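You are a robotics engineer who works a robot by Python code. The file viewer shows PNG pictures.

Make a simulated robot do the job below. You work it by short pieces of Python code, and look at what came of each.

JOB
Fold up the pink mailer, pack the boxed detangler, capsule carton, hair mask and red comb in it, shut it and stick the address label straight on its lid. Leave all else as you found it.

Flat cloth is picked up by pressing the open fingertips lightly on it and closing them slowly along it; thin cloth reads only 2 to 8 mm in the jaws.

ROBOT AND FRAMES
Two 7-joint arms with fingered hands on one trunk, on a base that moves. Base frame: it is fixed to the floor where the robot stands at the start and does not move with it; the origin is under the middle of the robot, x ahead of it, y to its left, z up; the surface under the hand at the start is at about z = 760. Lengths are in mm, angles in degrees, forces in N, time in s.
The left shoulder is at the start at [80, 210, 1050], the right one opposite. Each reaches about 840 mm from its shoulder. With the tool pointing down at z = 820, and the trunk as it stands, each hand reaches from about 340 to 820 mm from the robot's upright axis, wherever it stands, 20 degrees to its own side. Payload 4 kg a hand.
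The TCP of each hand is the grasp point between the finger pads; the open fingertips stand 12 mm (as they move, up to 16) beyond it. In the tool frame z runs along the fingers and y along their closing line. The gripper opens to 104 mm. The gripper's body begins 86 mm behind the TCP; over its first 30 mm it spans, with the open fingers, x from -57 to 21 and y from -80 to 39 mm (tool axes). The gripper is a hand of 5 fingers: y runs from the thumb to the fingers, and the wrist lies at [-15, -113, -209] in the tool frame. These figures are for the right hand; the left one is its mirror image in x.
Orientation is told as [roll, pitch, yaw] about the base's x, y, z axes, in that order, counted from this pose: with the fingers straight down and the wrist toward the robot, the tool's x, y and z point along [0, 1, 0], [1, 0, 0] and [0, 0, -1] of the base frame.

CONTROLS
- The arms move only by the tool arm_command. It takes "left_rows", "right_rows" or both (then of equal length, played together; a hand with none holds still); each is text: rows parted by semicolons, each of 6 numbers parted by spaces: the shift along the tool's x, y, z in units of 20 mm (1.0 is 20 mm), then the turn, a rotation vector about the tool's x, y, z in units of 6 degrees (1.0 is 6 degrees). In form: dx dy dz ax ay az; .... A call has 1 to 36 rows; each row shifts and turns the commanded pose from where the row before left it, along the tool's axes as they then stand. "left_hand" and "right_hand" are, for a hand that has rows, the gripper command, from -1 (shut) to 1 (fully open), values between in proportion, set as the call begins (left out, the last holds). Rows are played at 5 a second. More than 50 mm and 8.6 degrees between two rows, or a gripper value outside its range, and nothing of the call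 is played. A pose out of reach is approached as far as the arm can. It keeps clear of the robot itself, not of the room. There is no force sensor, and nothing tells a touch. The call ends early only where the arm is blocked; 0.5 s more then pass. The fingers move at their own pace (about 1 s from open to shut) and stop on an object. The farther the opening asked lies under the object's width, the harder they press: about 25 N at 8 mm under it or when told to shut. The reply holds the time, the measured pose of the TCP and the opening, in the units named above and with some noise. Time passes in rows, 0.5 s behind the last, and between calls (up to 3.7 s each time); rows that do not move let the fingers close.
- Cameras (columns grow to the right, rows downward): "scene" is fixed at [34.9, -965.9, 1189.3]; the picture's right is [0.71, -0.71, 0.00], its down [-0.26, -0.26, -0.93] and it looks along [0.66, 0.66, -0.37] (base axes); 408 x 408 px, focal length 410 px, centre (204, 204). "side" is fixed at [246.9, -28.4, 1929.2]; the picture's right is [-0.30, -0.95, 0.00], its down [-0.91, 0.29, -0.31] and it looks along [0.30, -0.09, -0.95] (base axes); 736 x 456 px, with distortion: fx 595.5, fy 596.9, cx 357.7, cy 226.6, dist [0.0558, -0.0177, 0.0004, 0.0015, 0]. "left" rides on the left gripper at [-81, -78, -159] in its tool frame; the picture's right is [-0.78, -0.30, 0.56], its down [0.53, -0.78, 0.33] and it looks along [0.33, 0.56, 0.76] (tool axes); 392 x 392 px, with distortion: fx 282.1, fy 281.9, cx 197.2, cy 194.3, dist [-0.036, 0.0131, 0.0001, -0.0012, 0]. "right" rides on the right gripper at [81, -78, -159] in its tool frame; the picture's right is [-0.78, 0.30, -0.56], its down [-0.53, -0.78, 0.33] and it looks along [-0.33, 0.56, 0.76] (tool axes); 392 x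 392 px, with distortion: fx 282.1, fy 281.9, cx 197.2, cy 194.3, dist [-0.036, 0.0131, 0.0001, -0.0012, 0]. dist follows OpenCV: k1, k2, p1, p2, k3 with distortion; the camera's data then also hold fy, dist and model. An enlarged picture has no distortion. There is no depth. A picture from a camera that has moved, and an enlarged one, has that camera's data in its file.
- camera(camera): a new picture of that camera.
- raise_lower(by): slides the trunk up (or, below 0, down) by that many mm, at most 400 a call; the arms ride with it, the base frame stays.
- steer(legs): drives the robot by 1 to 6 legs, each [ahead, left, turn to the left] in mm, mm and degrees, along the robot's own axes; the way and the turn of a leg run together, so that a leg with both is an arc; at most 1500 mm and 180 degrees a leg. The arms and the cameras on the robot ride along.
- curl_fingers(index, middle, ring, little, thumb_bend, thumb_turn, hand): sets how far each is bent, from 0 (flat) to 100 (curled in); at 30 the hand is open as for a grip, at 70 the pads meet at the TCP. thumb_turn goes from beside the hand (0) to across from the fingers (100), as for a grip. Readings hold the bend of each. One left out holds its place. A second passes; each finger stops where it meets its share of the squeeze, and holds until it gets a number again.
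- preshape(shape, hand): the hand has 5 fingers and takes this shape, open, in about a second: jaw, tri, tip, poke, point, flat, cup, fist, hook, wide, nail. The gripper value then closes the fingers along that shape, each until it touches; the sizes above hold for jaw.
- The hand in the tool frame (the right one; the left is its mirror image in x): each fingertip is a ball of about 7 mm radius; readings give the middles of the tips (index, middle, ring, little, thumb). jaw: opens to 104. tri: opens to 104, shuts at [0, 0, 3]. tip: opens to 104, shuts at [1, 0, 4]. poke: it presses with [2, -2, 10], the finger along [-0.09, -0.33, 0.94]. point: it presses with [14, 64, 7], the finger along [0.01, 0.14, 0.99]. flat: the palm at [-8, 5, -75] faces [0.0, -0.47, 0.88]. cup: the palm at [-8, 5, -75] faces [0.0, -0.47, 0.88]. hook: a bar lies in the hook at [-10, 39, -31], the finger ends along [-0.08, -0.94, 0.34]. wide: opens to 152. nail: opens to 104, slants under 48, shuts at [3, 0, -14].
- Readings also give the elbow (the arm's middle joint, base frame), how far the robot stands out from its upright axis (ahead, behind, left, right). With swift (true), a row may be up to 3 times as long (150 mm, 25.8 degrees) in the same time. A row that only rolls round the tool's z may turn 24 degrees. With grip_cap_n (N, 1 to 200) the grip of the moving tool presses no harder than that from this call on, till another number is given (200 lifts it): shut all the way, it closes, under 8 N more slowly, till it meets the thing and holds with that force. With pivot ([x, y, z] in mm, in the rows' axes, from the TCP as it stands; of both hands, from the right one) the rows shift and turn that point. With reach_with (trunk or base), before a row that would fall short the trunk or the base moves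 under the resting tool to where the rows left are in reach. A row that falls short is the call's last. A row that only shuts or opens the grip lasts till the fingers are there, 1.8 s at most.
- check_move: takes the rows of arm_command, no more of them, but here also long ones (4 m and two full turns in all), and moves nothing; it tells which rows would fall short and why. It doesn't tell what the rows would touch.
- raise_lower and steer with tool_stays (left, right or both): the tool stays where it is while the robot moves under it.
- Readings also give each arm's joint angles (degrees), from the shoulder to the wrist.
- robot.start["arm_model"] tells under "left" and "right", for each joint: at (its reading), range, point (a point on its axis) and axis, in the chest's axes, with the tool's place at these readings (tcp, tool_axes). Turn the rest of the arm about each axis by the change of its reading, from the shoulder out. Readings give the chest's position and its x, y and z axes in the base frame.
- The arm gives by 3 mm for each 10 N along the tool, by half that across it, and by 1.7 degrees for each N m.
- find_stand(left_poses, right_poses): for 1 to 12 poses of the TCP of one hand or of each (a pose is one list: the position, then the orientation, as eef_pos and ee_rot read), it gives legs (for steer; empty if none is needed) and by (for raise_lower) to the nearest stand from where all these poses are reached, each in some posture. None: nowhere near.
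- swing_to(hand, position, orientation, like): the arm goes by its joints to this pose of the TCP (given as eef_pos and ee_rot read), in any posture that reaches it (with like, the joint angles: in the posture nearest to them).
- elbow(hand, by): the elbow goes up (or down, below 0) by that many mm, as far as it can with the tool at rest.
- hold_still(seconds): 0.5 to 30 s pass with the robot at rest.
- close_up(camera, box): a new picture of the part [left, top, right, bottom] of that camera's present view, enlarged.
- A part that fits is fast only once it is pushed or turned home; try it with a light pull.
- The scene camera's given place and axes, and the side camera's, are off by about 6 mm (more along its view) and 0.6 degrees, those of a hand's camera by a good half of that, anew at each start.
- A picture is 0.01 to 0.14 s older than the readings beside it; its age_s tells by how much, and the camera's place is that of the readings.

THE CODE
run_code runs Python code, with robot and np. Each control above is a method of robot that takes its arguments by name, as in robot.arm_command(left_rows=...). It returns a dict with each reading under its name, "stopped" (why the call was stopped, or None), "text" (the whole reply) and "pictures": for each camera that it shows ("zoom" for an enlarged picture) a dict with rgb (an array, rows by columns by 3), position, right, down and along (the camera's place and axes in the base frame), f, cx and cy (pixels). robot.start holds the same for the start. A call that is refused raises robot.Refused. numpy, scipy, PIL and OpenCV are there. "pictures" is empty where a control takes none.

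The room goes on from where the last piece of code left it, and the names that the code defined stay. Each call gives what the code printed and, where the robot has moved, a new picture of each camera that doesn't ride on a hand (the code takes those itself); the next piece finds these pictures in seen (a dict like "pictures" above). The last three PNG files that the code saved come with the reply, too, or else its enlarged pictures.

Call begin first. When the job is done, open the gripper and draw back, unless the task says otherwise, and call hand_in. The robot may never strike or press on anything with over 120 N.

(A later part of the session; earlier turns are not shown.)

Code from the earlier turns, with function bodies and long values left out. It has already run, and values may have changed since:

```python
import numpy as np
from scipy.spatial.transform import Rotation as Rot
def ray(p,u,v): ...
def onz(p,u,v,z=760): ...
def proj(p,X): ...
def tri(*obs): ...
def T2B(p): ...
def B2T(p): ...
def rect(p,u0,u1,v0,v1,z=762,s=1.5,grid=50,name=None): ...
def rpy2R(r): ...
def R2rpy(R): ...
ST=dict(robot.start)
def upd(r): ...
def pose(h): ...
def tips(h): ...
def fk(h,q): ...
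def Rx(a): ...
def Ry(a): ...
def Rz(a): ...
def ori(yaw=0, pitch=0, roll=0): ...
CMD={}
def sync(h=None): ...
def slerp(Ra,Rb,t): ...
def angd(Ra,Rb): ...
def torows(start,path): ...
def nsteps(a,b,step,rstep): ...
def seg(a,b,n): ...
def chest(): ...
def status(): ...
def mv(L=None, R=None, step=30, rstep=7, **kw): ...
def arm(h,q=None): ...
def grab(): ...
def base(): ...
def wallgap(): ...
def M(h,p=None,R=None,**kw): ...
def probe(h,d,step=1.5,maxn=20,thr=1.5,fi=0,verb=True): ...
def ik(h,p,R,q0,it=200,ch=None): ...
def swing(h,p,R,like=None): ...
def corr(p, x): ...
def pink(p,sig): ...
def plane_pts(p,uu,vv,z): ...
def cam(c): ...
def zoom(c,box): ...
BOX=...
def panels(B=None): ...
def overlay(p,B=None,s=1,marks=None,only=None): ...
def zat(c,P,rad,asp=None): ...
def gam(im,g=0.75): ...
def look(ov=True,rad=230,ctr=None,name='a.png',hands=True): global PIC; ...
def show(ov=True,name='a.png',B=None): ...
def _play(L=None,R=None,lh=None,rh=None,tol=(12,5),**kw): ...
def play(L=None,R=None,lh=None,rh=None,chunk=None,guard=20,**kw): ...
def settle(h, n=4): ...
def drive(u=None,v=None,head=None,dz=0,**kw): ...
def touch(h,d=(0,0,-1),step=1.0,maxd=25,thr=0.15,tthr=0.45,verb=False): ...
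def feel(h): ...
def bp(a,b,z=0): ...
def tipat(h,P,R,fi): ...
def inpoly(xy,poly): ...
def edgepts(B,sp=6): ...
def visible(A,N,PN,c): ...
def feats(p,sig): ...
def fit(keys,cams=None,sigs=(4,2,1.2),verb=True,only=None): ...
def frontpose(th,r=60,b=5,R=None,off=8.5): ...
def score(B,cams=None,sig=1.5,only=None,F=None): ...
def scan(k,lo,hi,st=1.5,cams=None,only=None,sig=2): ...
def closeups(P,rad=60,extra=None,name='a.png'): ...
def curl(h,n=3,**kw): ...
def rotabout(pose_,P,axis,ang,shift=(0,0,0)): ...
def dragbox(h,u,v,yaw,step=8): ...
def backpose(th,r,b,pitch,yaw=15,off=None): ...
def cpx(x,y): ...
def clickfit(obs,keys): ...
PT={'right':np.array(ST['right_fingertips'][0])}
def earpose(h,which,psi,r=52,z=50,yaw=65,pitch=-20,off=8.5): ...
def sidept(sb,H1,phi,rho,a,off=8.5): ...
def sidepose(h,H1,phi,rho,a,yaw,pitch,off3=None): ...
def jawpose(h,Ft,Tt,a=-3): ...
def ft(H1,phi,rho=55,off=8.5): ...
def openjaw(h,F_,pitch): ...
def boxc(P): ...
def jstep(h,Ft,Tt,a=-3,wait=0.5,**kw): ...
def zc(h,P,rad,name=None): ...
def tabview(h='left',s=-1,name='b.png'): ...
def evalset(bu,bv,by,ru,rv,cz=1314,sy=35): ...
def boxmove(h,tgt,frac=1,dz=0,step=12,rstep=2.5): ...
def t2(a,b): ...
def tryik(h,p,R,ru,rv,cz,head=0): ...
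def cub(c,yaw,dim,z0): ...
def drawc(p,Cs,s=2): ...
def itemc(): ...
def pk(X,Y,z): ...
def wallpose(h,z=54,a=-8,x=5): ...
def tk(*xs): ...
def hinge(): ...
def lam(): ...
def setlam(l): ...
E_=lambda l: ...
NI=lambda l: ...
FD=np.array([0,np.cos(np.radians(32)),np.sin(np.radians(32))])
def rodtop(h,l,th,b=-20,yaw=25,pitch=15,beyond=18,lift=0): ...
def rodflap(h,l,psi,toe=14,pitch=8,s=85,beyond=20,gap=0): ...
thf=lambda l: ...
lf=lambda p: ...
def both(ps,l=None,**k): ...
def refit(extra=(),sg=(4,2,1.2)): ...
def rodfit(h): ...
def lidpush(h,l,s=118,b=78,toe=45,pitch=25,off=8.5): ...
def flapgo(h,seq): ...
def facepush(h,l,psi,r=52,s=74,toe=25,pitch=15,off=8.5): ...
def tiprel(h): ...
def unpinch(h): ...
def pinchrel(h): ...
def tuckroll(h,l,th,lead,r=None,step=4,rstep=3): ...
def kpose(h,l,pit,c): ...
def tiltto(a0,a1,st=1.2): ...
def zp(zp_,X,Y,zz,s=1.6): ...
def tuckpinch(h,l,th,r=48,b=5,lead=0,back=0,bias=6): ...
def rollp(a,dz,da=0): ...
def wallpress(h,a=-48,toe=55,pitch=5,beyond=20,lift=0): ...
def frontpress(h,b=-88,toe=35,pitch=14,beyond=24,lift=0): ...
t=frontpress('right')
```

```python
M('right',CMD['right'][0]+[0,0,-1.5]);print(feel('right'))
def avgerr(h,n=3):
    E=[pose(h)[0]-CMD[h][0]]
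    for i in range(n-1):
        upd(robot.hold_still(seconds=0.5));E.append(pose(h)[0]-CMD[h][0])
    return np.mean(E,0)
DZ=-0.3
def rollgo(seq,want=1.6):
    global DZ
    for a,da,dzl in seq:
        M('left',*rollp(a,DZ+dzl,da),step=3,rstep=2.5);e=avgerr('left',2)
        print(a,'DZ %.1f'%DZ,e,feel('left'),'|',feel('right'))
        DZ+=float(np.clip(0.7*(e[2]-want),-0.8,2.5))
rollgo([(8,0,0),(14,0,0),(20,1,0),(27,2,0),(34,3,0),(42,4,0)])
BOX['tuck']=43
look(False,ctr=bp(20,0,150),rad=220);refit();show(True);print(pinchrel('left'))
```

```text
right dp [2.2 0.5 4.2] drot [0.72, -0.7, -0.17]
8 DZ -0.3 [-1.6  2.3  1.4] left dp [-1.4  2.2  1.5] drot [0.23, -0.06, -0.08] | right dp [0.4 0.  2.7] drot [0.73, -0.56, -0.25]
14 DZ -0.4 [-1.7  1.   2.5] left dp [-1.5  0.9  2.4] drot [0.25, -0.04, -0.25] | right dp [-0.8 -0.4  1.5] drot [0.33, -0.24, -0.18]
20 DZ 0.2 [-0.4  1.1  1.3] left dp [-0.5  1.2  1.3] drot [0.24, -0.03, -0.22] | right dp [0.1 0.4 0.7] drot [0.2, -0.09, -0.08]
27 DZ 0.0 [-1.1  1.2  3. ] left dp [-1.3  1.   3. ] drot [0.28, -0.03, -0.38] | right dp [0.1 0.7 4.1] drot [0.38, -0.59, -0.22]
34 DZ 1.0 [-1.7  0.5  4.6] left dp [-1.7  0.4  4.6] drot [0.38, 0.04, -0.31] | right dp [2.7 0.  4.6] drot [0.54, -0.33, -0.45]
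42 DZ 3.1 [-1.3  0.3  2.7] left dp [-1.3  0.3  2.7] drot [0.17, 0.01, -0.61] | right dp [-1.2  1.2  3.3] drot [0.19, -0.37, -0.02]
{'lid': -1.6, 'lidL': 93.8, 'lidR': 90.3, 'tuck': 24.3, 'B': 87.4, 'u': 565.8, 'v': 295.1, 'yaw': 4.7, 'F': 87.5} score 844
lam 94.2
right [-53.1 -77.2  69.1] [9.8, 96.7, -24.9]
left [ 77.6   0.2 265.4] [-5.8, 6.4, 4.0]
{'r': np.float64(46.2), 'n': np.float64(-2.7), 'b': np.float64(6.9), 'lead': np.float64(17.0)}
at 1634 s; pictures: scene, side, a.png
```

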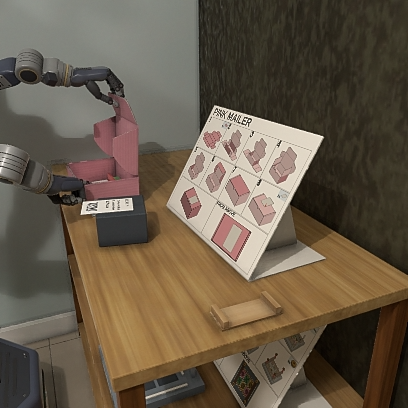

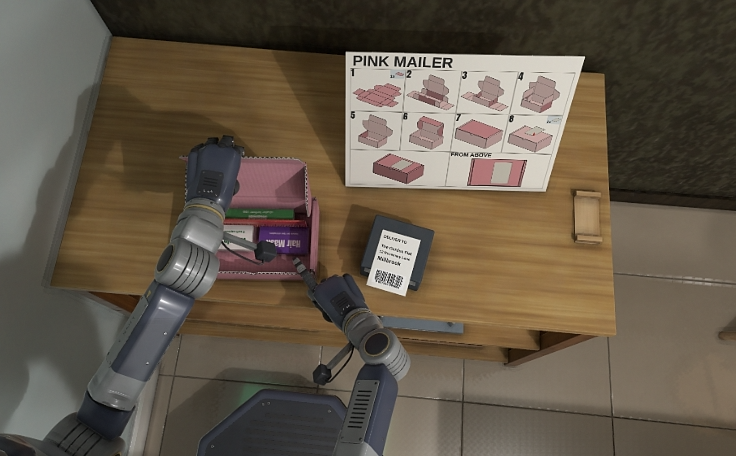

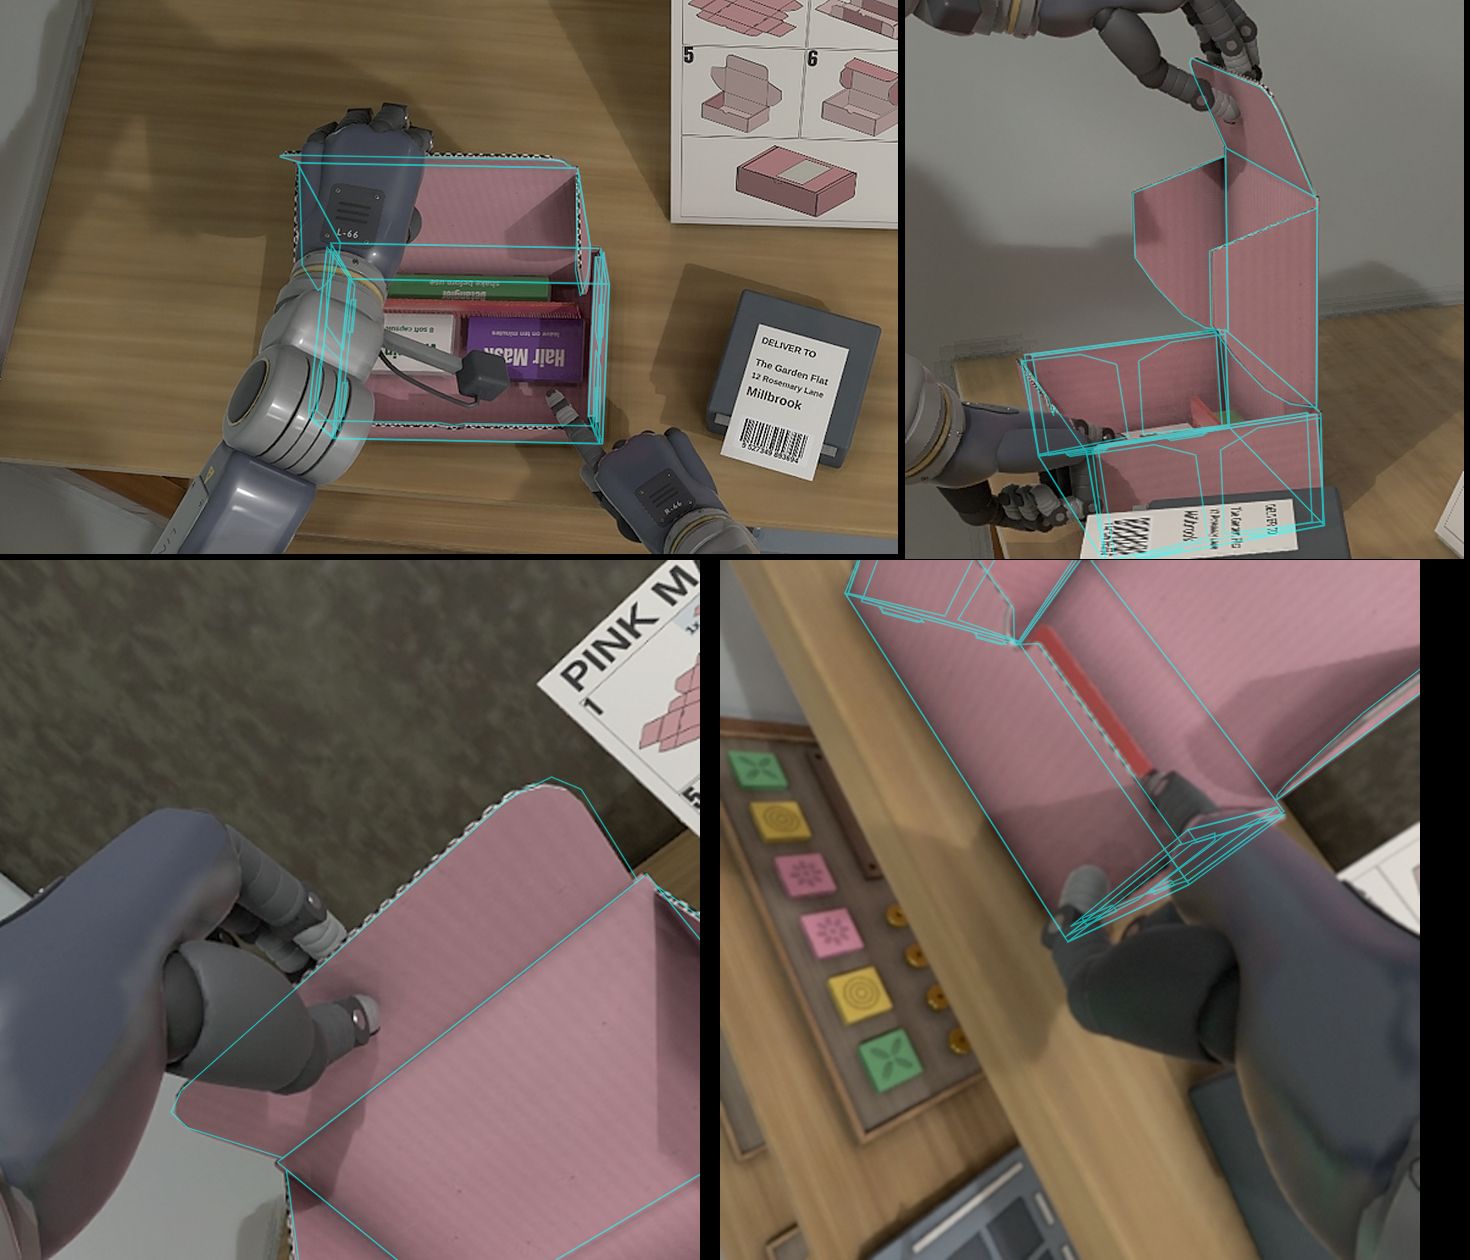

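```python
OFFP=np.array([0,-2.5,3.5]);KB=pinchrel('left')['b']
def pinpose(l,th,lead,r=46.5,dz=0):
    p,R=CMD['left'];z=Rz(-BOX['yaw'])@R[:,2];pit=np.degrees(np.arctan2(z[0],-z[2]))
    q=hinge()+139*E_(l)+r*E_(l-th);R2=Rot.from_rotvec(-(Rz(BOX['yaw'])@[0,1,0])*np.radians(90-(l-th)+lead-pit)).as_matrix()@R
    return (bp(q[0],KB,q[1]+dz)-R2@OFFP-[-1.2,1,0.8],R2)
print(pinpose(lam(),BOX['tuck'],17)[0]-CMD['left'][0])
for l,th,ld in [(98,31,17),(101,40,16),(103,50,15),(105,60,13),(107,70,11)]:
    M('left',*pinpose(l,th,ld),step=3,rstep=2.5);print(l,th,feel('left'),'|',feel('right'))
BOX['tuck']=68;setlam(106)
look(False,ctr=bp(20,0,150),rad=220);refit();show(True);print(pinchrel('left'));status()
```

```text
[-0.7 -1.2  2.8]
98 31 left dp [-1.2  2.4  1.2] drot [0.26, 0.22, -0.51] | right dp [0.3 2.  2.1] drot [0.2, -0.23, 0.1]
101 40 left dp [-1.3  2.6  1.7] drot [0.35, 0.2, -0.48] | right dp [-0.8  1.3  0.7] drot [-0.01, -0.14, -0.02]
103 50 left dp [-1.1  2.3  1.9] drot [0.44, 0.2, -0.49] | right dp [0.5 1.6 3.4] drot [0.27, -0.16, -0.18]
105 60 left dp [-1.6  2.4  3.1] drot [0.35, 0.0, -0.44] | right dp [-1.6  0.5  0.6] drot [-0.01, -0.14, -0.02]
107 70 left dp [-2.   2.3  2.2] drot [0.32, 0.02, -0.3] | right dp [ 0.3 -1.6  1.7] drot [0.34, -0.1, -0.55]
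{'lid': -14.0, 'lidL': 92.4, 'lidR': 89.1, 'tuck': 67.9, 'B': 87.3, 'u': 565.2, 'v': 296.7, 'yaw': 4.7, 'F': 87.4} score 934
lam 106.7
right [-54.4 -77.3  71.6] [16.4, 97.7, -29.0]
left [ 83.2   0.5 247.3] [-5.1, 4.8, 4.6]
{'r': np.float64(47.6), 'n': np.float64(-2.0), 'b': np.float64(6.3), 'lead': np.float64(12.9)}
left p [ 641.7  309.3 1006.1] err [-2.   2.3  2.2] 0.4 elb [ 135.6  450.4 1033.2] q [  -8    2  -19   77 -128  -33  120] gap 0.0
right p [461.  146.4 779.5] err [ 0.3 -1.6  1.7] 0.7 elb [  64.9   89.4 1049.3] q [ 50 -16 -36  80  48 -47 -85] gap 53.6
at 1639 s; pictures: scene, side, a.png
```

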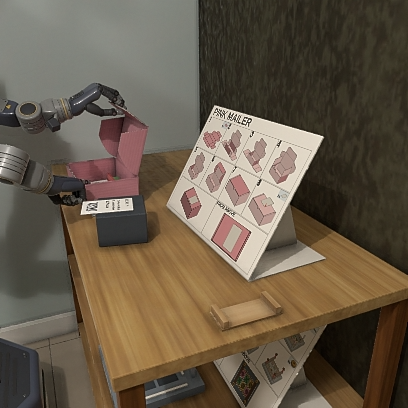

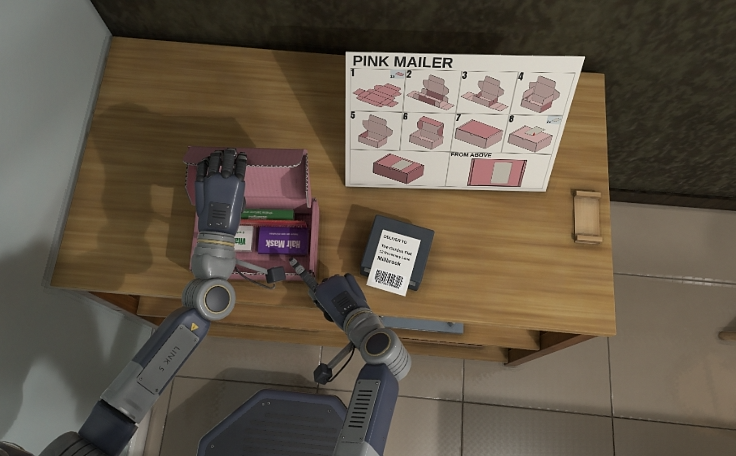

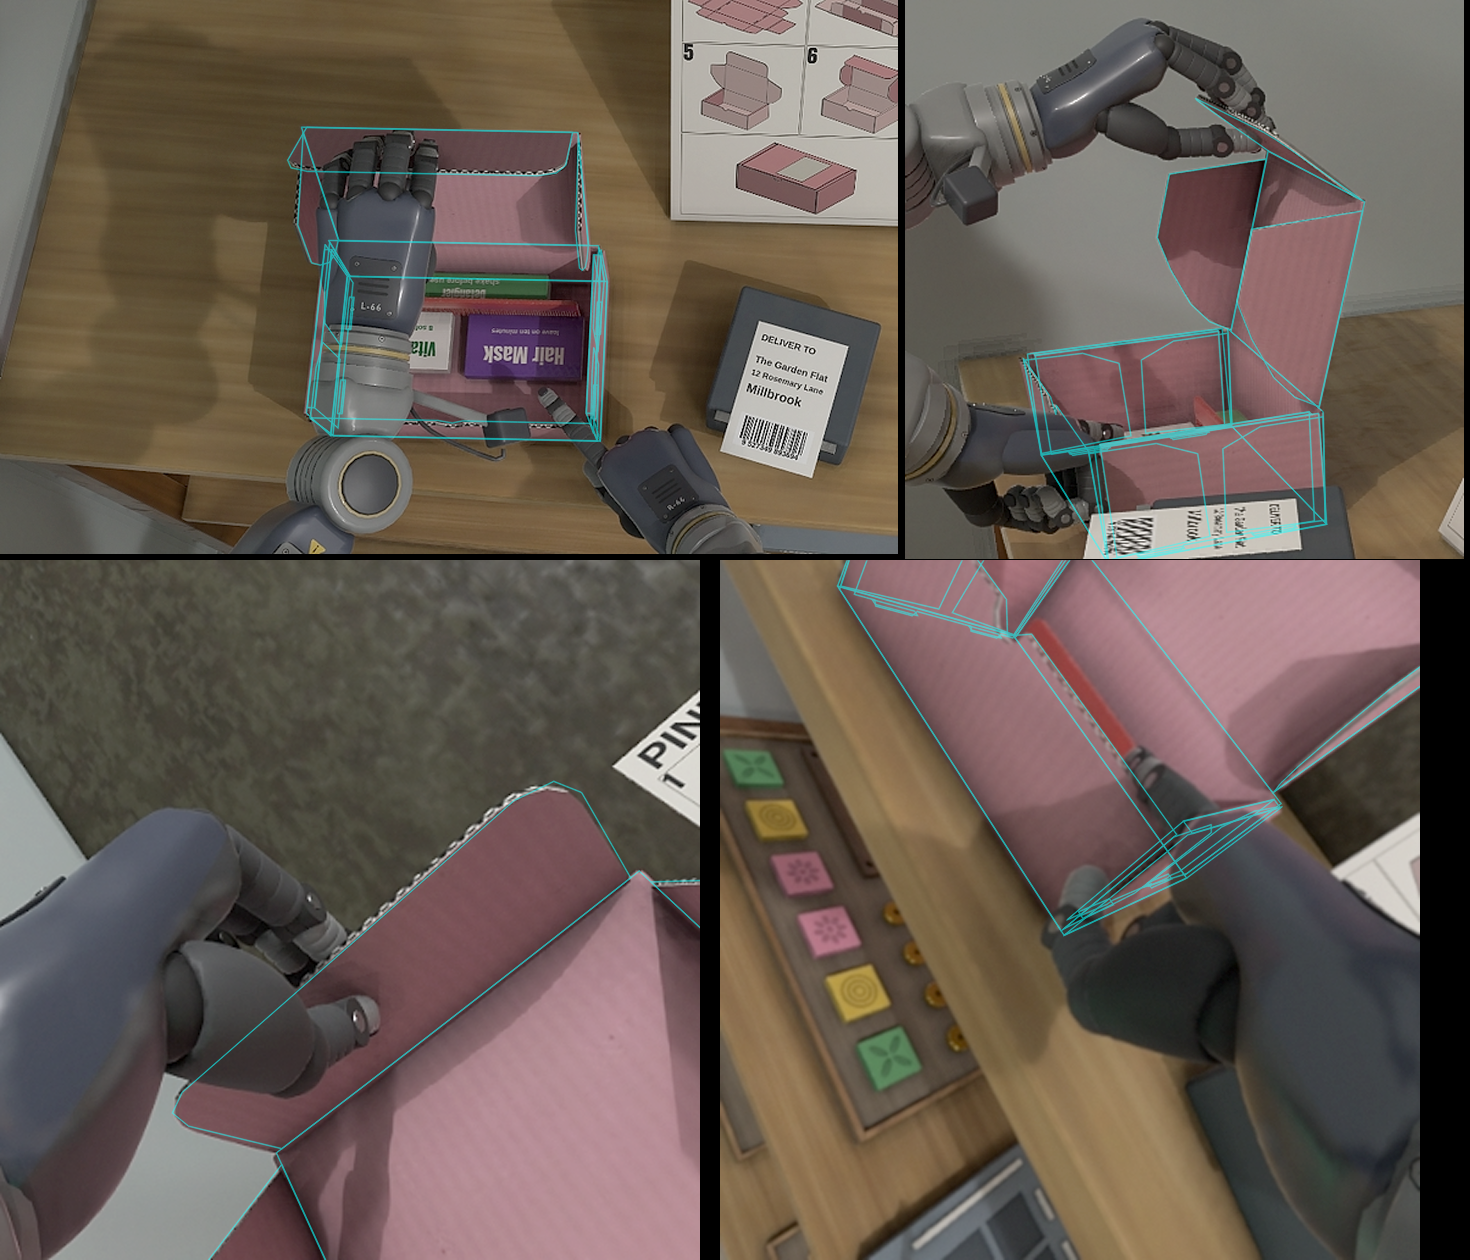

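```python
for l,th,ld in [(108,79,8),(109,88,5),(110,95,2),(110,101,0)]:
    M('left',*pinpose(l,th,ld,r=47.5),step=3,rstep=2.5);print(l,th,feel('left'),'|',feel('right'))
BOX['tuck']=99;setlam(110)
look(False,ctr=bp(20,0,150),rad=220);refit();show(True);print(pinchrel('left'));status()
```

```text
108 79 left dp [-0.9 -1.   2. ] drot [0.52, -0.1, -0.42] | right dp [ 0.5 -1.7  4. ] drot [0.46, -0.39, -0.38]
109 88 left dp [-1.6  0.7  3.6] drot [0.16, -0.3, -0.44] | right dp [-0.5 -0.1  0.9] drot [-0.0, -0.0, -0.1]
110 95 left dp [-1.5  2.6  3.3] drot [0.37, -0.14, -0.48] | right dp [ 0.3 -0.4  2.6] drot [0.26, -0.3, -0.2]
110 101 left dp [-1.9  0.8  2.4] drot [0.21, -0.18, -0.56] | right dp [-1.5  2.7  2.3] drot [0.19, -0.37, 0.28]
{'lid': -19.1, 'lidL': 91.6, 'lidR': 87.3, 'tuck': 98.9, 'B': 88.2, 'u': 563.9, 'v': 298.1, 'yaw': 3.7, 'F': 87.8} score 1050
lam 110.9
right [-50.1 -86.2  62.2] [4.1, 91.5, -20.1]
left [ 78.8   0.6 226.2] [-4.9, 5.4, 3.9]
{'r': np.float64(48.5), 'n': np.float64(-2.2), 'b': np.float64(6.3), 'lead': np.float64(3.1)}
left p [637.5 309.1 982.6] err [-1.9  0.8  2.4] 0.6 elb [ 168.9  447.2 1031.9] q [  -7    9  -22   52 -150  -62  144] gap 0.0
right p [459.2 150.8 780.1] err [-1.5  2.7  2.3] 0.5 elb [  68.5   91.5 1051.2] q [ 50 -16 -36  80  47 -47 -86] gap 47.7
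at 1643 s; pictures: scene, side, a.png
```

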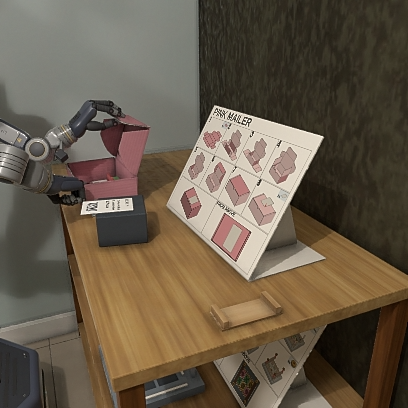

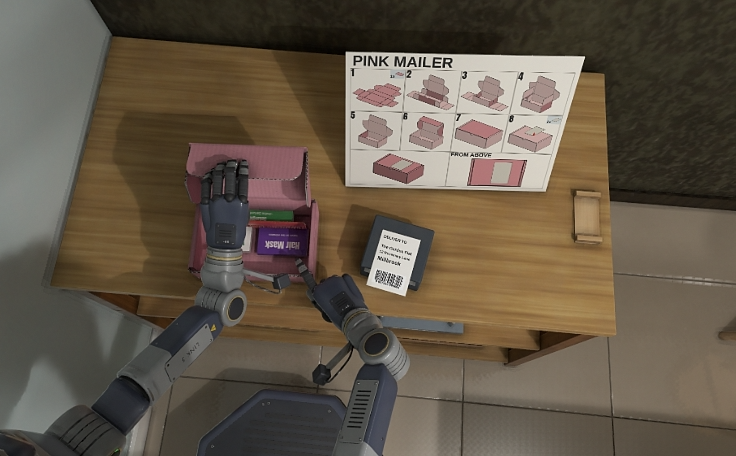

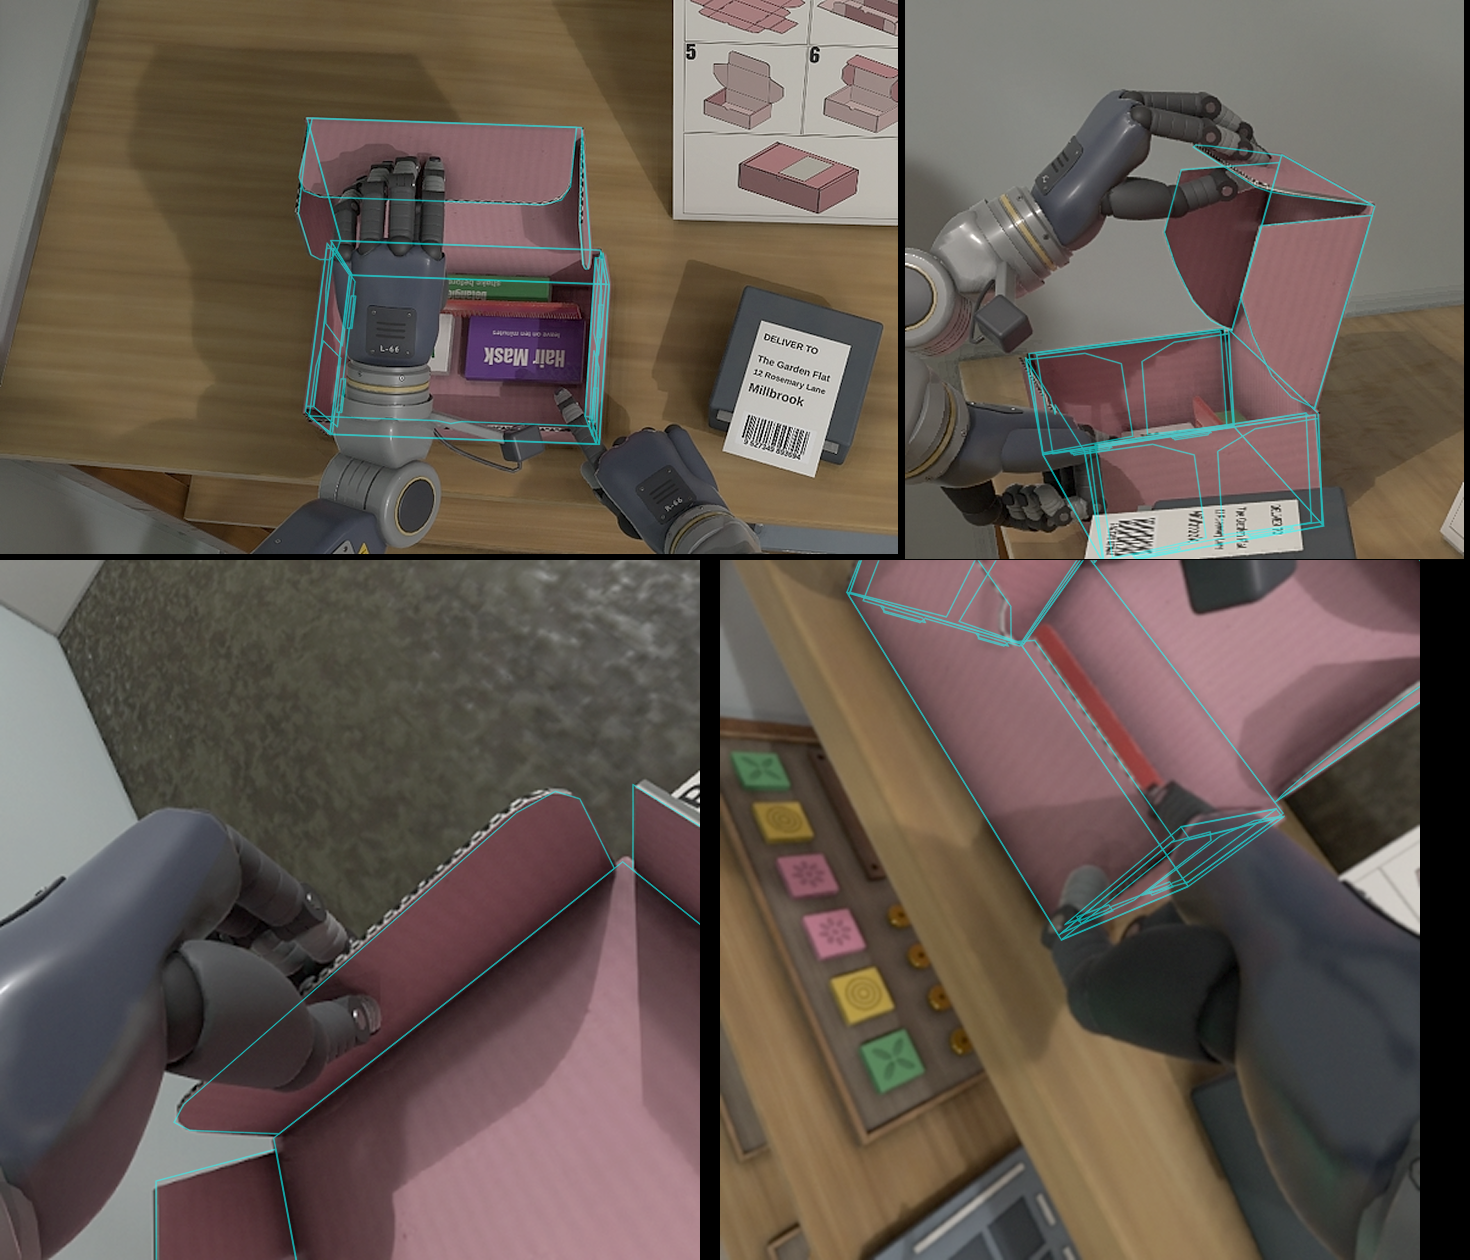

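```python
for l,th,ld in [(107,90,2),(104,80,2),(101,70,2)]:
    M('left',*pinpose(l,th,ld,r=48),step=4,rstep=3)
M('left',CMD['left'][0]+[0,0,0.3],lh=0.0);upd(robot.hold_still(seconds=1.0))
M('left',CMD['left'][0]-CMD['left'][1][:,2]*55,step=8)
M('left',CMD['left'][0]+[-50,60,20],ori(BOX['yaw']-15,35),step=15,rstep=4)
M('right',CMD['right'][0]+[0,0,25],step=4)
BOX['tuck']=65;setlam(99)
look(False,ctr=bp(20,0,150),rad=220);scan('tuck',40,90);refit();show(True);status()
```

```text
tuck [(76.0, 114), (41.5, 68)]
{'lid': -3.9, 'lidL': 90.1, 'lidR': 89.5, 'tuck': 65.2, 'B': 87.5, 'u': 556.7, 'v': 295.8, 'yaw': 4.1, 'F': 87.2} score 1149
lam 96.5
right [-43.5 -78.5  91.3] [12.0, 96.3, -26.0]
left [  0.9  57.3 306.9] [-4.9, 32.9, 5.2]
left p [ 525.1  363.7 1052.6] err [-0.1  1.3  1.4] 0.5 elb [  45.4  485.  1051.8] q [-26 -16  14 123   1 -35   3] gap 50.3
right p [461.1 148.3 802.8] err [ 0.4  0.3 -0. ] 0.2 elb [  60.6   96.4 1052.2] q [ 49 -17 -35  86  43 -50 -81] gap 50.7
at 1656 s; pictures: scene, side, a.png
```

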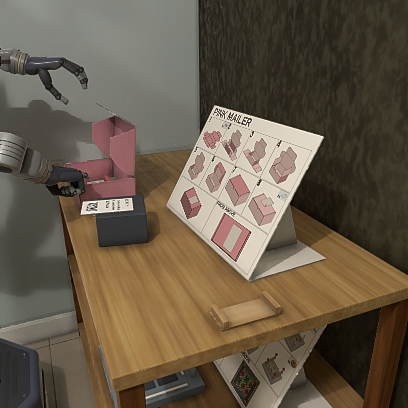

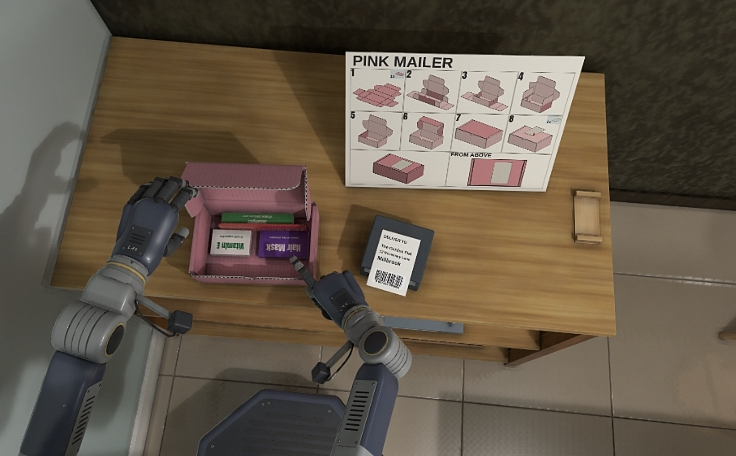

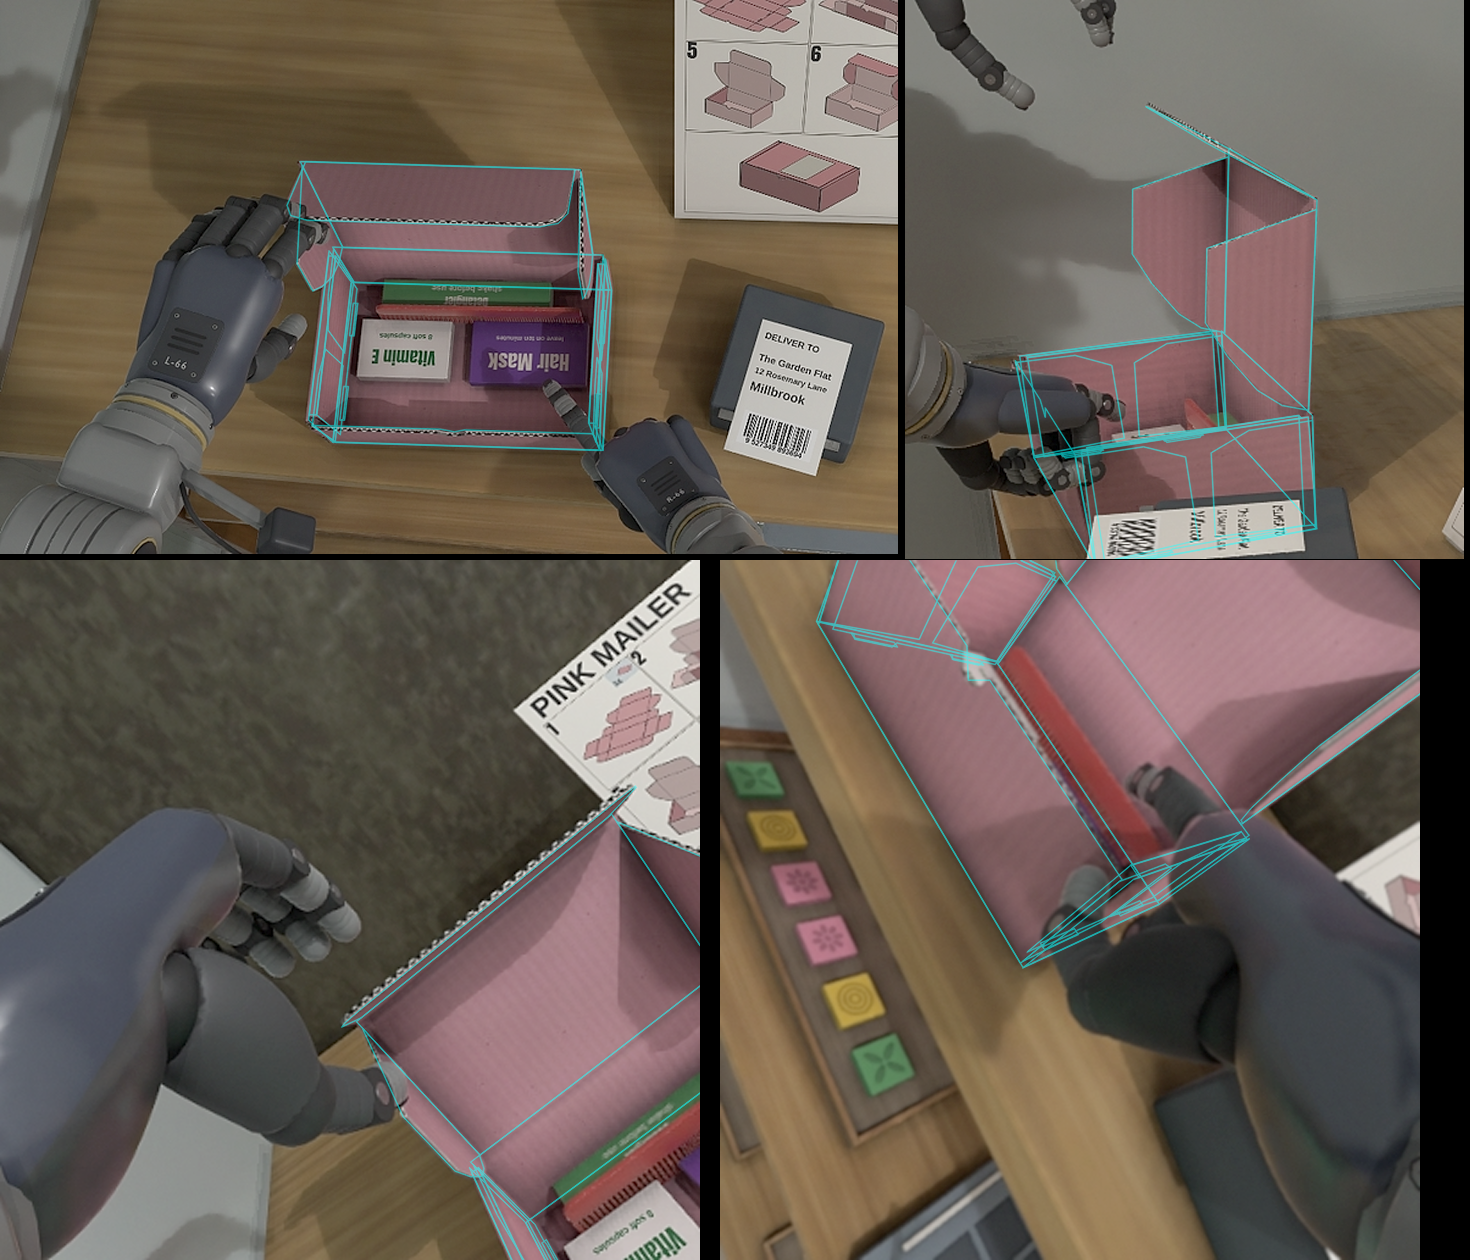

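```python
b,hd=base();cz=ST['chest position'][2];print(b,cz)
def backstop(a=91,bb=15,z=34,yaw=-95,pitch=30): return (bp(a,bb,z),ori(BOX['yaw']+yaw,pitch))
for kw_ in [dict(),dict(yaw=-85),dict(pitch=20),dict(z=150)]:
    t=backstop(**kw_)
    print(kw_,boxc(t[0]+t[1]@[15,-113,-209]),boxc(t[0]+t[1]@[-81,-78,-159]),[tryik('left',*t,b[0]+du,b[1],cz+dz) for du,dz in [(0,0),(0,-100),(50,-50)]])
def thumbpush(l,th,pit,r=48,bb=0,g=-0.12,off=8.5,yaw=0):
    e=l-th;q=hinge()+139*E_(l)+r*E_(e)-off*NI(e);R=ori(BOX['yaw']+yaw,pit)
    return (bp(q[0],bb,q[1])-R@np.array([0,-(26*(g+1)+7.5),3.0]),R)
for a in [(96,65,5),(75,73,12),(60,75,20),(43,90,30),(36,100,36),(24,100,46)]:
    t=thumbpush(*a);F_=boxc(t[0]+t[1]@[0,30.4,4]);d=F_[[0,2]]-hinge()
    print(a,boxc(t[0]),'fingers s %.0f n %.0f'%(d@E_(a[0]),-d@NI(a[0])),tryik('right',*t,b[0],b[1],cz))
```

```text
[ 59.3 234.    0. ] 1332.7
{} [123.6 215.3 158.5] [ 23.1 168.6 132.7] [([1, 69, -19, 2, 92, -82, -149], np.float64(290.9)), ([5, 66, -21, 2, 89, -85, -129], np.float64(115.8)), ([8, 55, -24, 2, 90, -83, -130], np.float64(44.2))]
{'yaw': -85} [ 88.3 217.9 158.5] [ -2.5 154.4 132.7] [([3, 63, -18, 2, 97, -76, -142], np.float64(221.6)), ([13, 50, -24, 17, 90, -77, -111], np.float64(0.2)), ([17, 39, -27, 25, 90, -76, -114], np.float64(0.2))]
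{'pitch': 20} [121.4 190.7 191.7] [ 21.4 149.3 156.7] [([-1, 67, -20, 2, 87, -74, -139], np.float64(234.3)), ([6, 60, -24, 4, 81, -80, -115], np.float64(0.2)), ([12, 46, -28, 22, 81, -78, -112], np.float64(0.1))]
{'z': 150} [123.6 215.3 274.5] [ 23.1 168.6 248.7] [([6, 65, -22, 2, 89, -86, -125], np.float64(76.6)), ([14, 55, -23, 31, 85, -91, -97], np.float64(0.0)), ([19, 43, -26, 44, 84, -90, -97], np.float64(0.0))]
(96, 65, 5) [ 83.7   0.  255.6] fingers s 178 n 20 ([-46, 41, 19, 71, -29, -71, 22], np.float64(0.0))
(75, 73, 12) [ 21.4  -0.  233.4] fingers s 157 n 17 ([-52, 25, 16, 86, -32, -68, 32], np.float64(0.1))
(60, 75, 20) [-14.6   0.  209.1] fingers s 148 n 16 ([-55, 13, 10, 91, -41, -61, 47], np.float64(0.0))
(43, 90, 30) [-39.8  -0.  163. ] fingers s 129 n 10 ([-51, 3, -3, 86, -61, -53, 72], np.float64(0.0))
(36, 100, 36) [-42.4  -0.  142.3] fingers s 119 n 9 ([-45, 2, -11, 79, -75, -51, 88], np.float64(0.0))
(24, 100, 46) [-51.9  -0.  115.7] fingers s 117 n 8 ([-28, 2, -33, 67, -95, -56, 112], np.float64(0.0))
at 1656 s; pictures: none, as the robot has not moved
```

```python
M('right',CMD['right'][0]+[-10,-10,70],step=12)
M('right',CMD['right'][0]+[-20,-10,110],ori(20,15),step=25)
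upd(robot.preshape(shape='jaw',hand='right'))
M('left',CMD['left'][0]+[10,130,-30],ori(-25,25),step=20,lh=-1,grip_cap_n=5)
drive(dz=-120,tool_stays='both');status()
t=thumbpush(lam(),BOX['tuck'],12,off=35)
M('right',bp(-40,-40,290),t[1],step=25,rstep=5,rh=-0.12,grip_cap_n=200)
M('right',t[0]+[0,0,10],step=20);print(settle('right'));M('right',*t)
status();print(np.array([boxc(x) for x in tips('right')]),ST['right_fingertips'])
look(False,ctr=bp(20,0,160),rad=220);refit();show(True)
```

```text
base (array([ 59.3, 234. ,   0. ]), -0.40000000000000213) chest z 1331.1 wallgap 62
left p [ 535.6  494.1 1021.3] err [0. 0. 0.] 0.0 elb [ 153.   418.4 1031.6] q [-21   6  57 109  48 -78 -57] gap 0.1
right p [430.5 129.1 982.9] err [0. 0. 0.] 0.0 elb [  -5.8  107.1 1082.9] q [ 33 -30 -31 128  12 -56 -34] gap 97.1
[-0.7 -0.7 -0.7]
left p [ 535.1  494.7 1021.7] err [-0.5  0.7  0.4] 0.0 elb [ 153.   420.4 1030. ] q [-21   6  57 110  48 -79 -57] gap 0.1
right p [ 653.3  302.  1040.8] err [-1.1 -0.8 -1.4] 0.1 elb [ 342.4   48.  1109.2] q [-10  46 -43  75  -5 -76  48] gap 46.7
[[127.2   5.6 281.7]
 [126.8 -11.  282.7]
 [126.5 -28.1 286.5]
 [126.6 -42.4 298.7]
 [ 67.1  -0.7 271.7]] [[6.3, 30.1, 5.2], [-10.3, 29.9, 4.1], [-27.4, 30.3, 0.4], [-41.7, 32.9, -11.5], [0.1, -30.8, 2.5]]
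{'lid': -4.3, 'lidL': 92.6, 'lidR': 89.1, 'tuck': 65.4, 'B': 87.6, 'u': 556.9, 'v': 296.1, 'yaw': 4.1, 'F': 87.3} score 1036
lam 96.7
right [127.    5.3 281.7] [6.3, 30.1, 5.2]
left [ -4.5 191.1 260.2] [-6.1, 5.6, 3.9]
at 1673 s; pictures: scene, side, a.png
```

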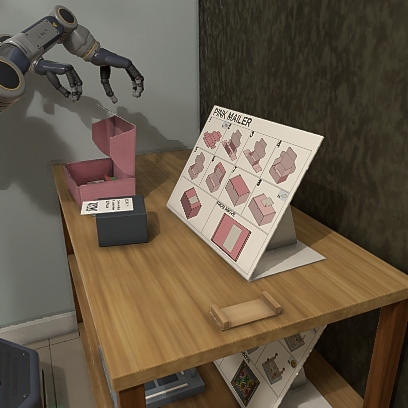

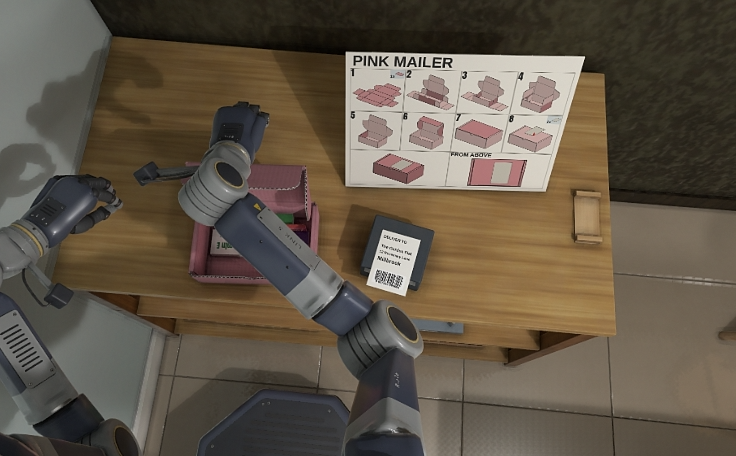

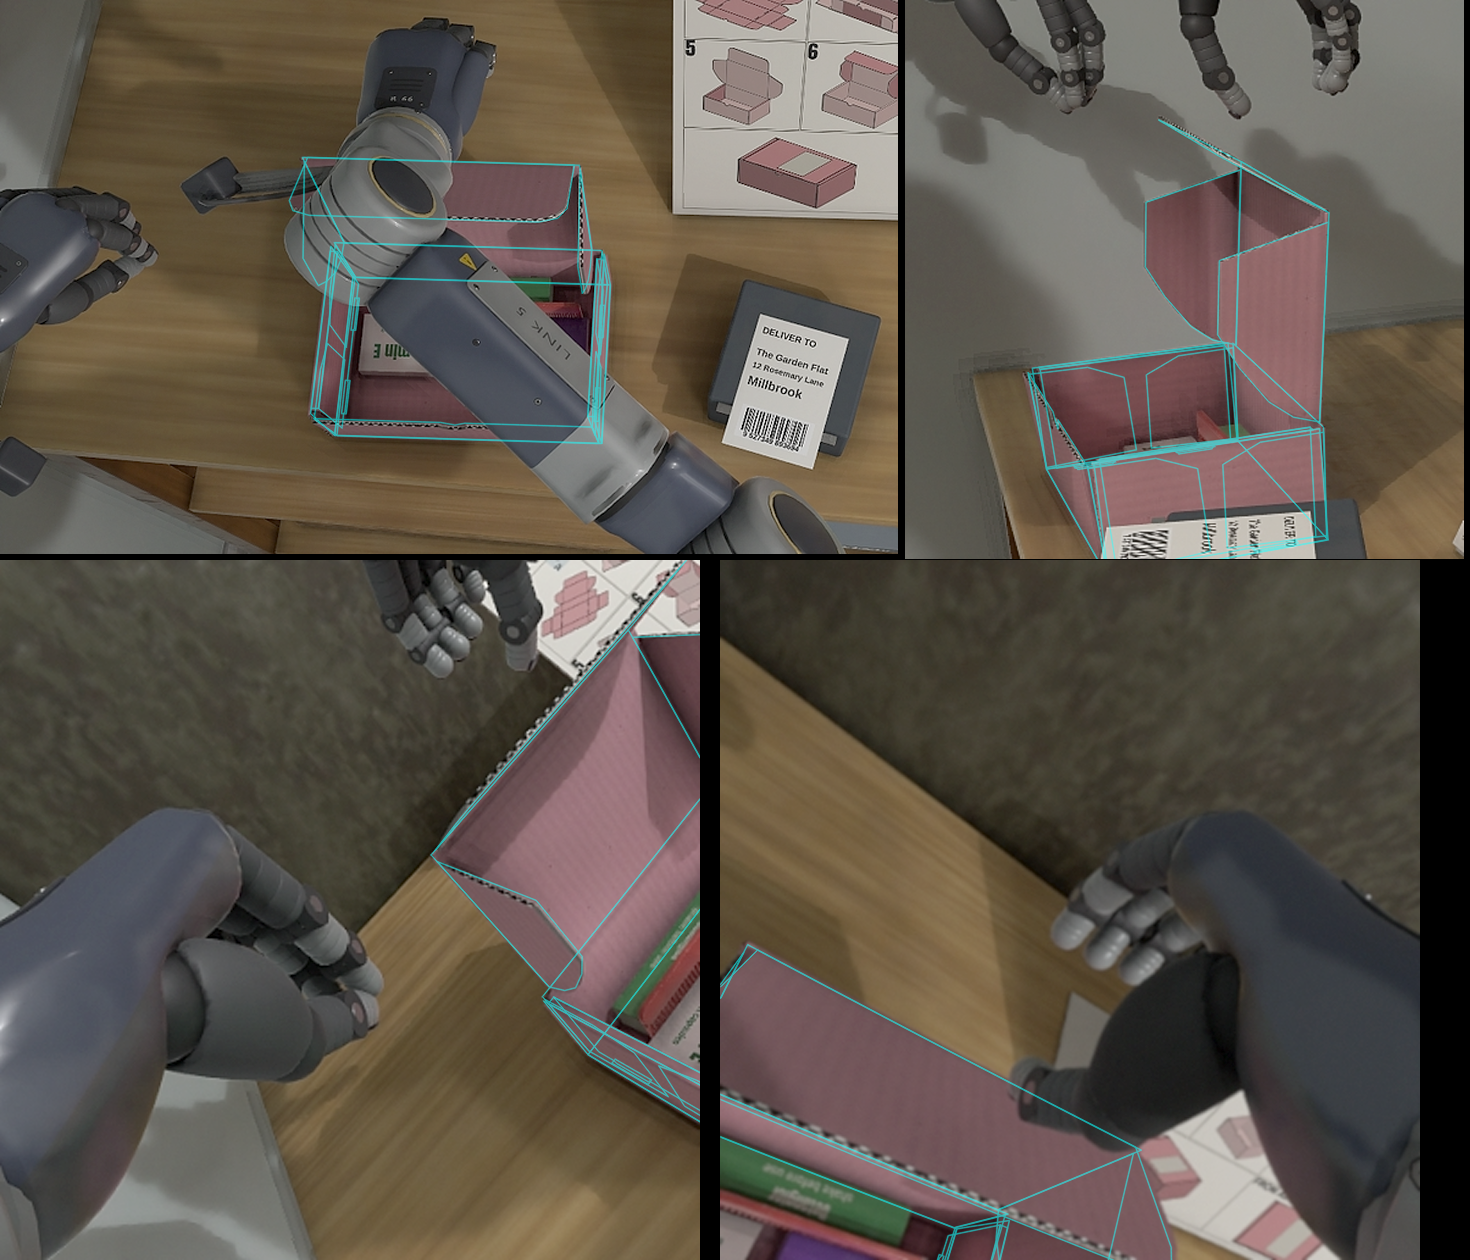

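```python
r=upd(robot.raise_lower(by=-110,tool_stays='both'))
print(r['stopped'],[l for l in r['text'].split('\n') if l.split(':')[0] not in robot.start],ST['chest position'])
status();print(wallgap())
```

```text
None [] [148.2, 192.3, 1218.1]
left p [ 534.2  494.6 1023. ] err [-1.4  0.5  1.7] 0.0 elb [262.2 404.2 949.1] q [ -11   28   52  119   35 -104  -49] gap 0.1
right p [ 653.9  302.6 1043.7] err [-0.5 -0.2  1.5] 0.1 elb [ 383.2   59.4 1050.2] q [-11  59 -40  79   2 -90  44] gap 46.7
60.945533079068696
at 1675 s; pictures: scene, side
```

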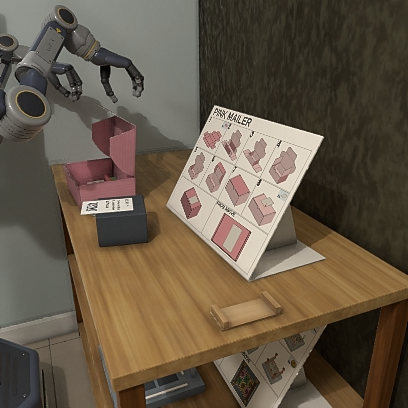

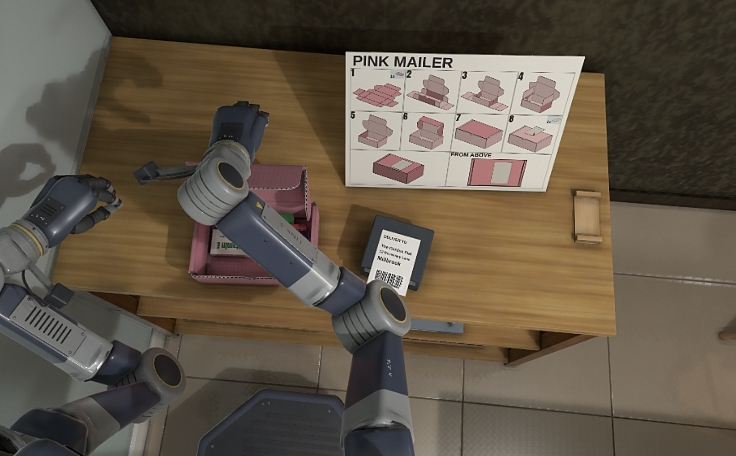

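```python
CMD['right']=(CMD['right'][0]+[-0.5,0,2.0],CMD['right'][1]);sync('left')
M('right',*thumbpush(96.5,65,12,off=11),step=6)
for a in [(95,67,12),(90,70,12),(82,73,13),(74,75,15),(66,76,18),(60,77,20)]:
    M('right',*thumbpush(*a),step=4,rstep=2.5)
print(feel('right'))
setlam(60);BOX['tuck']=77
look(False,ctr=bp(0,0,130),rad=200);refit();show(True)
def thumbrel():
    t=boxc(tips('right')[4]);l=lam();e=l-BOX['tuck'];d=t[[0,2]]-hinge()-139*E_(l)
    return dict(r=round(d@E_(e),1),off=round(-d@NI(e),1),b=round(t[1],1),tip=np.round(hinge()+139*E_(l)+72*E_(e),1))
print(thumbrel())
```

```text
right dp [ 0.2  0.8 -1.9] drot [-0.11, 0.19, 0.23]
{'lid': 36.2, 'lidL': 87.8, 'lidR': 105.7, 'tuck': 74.5, 'B': 87.8, 'u': 556.0, 'v': 295.1, 'yaw': 4.3, 'F': 88.9} score 873
lam 56.1
right [ 16.7   8.1 210.8] [6.3, 30.1, 5.2]
left [ -2.8 190.1 259.4] [-6.1, 5.6, 3.9]
{'r': np.float64(37.8), 'off': np.float64(10.1), 'b': np.float64(1.5), 'tip': array([-70.3, 172.3])}
at 1685 s; pictures: scene, side, a.png
```

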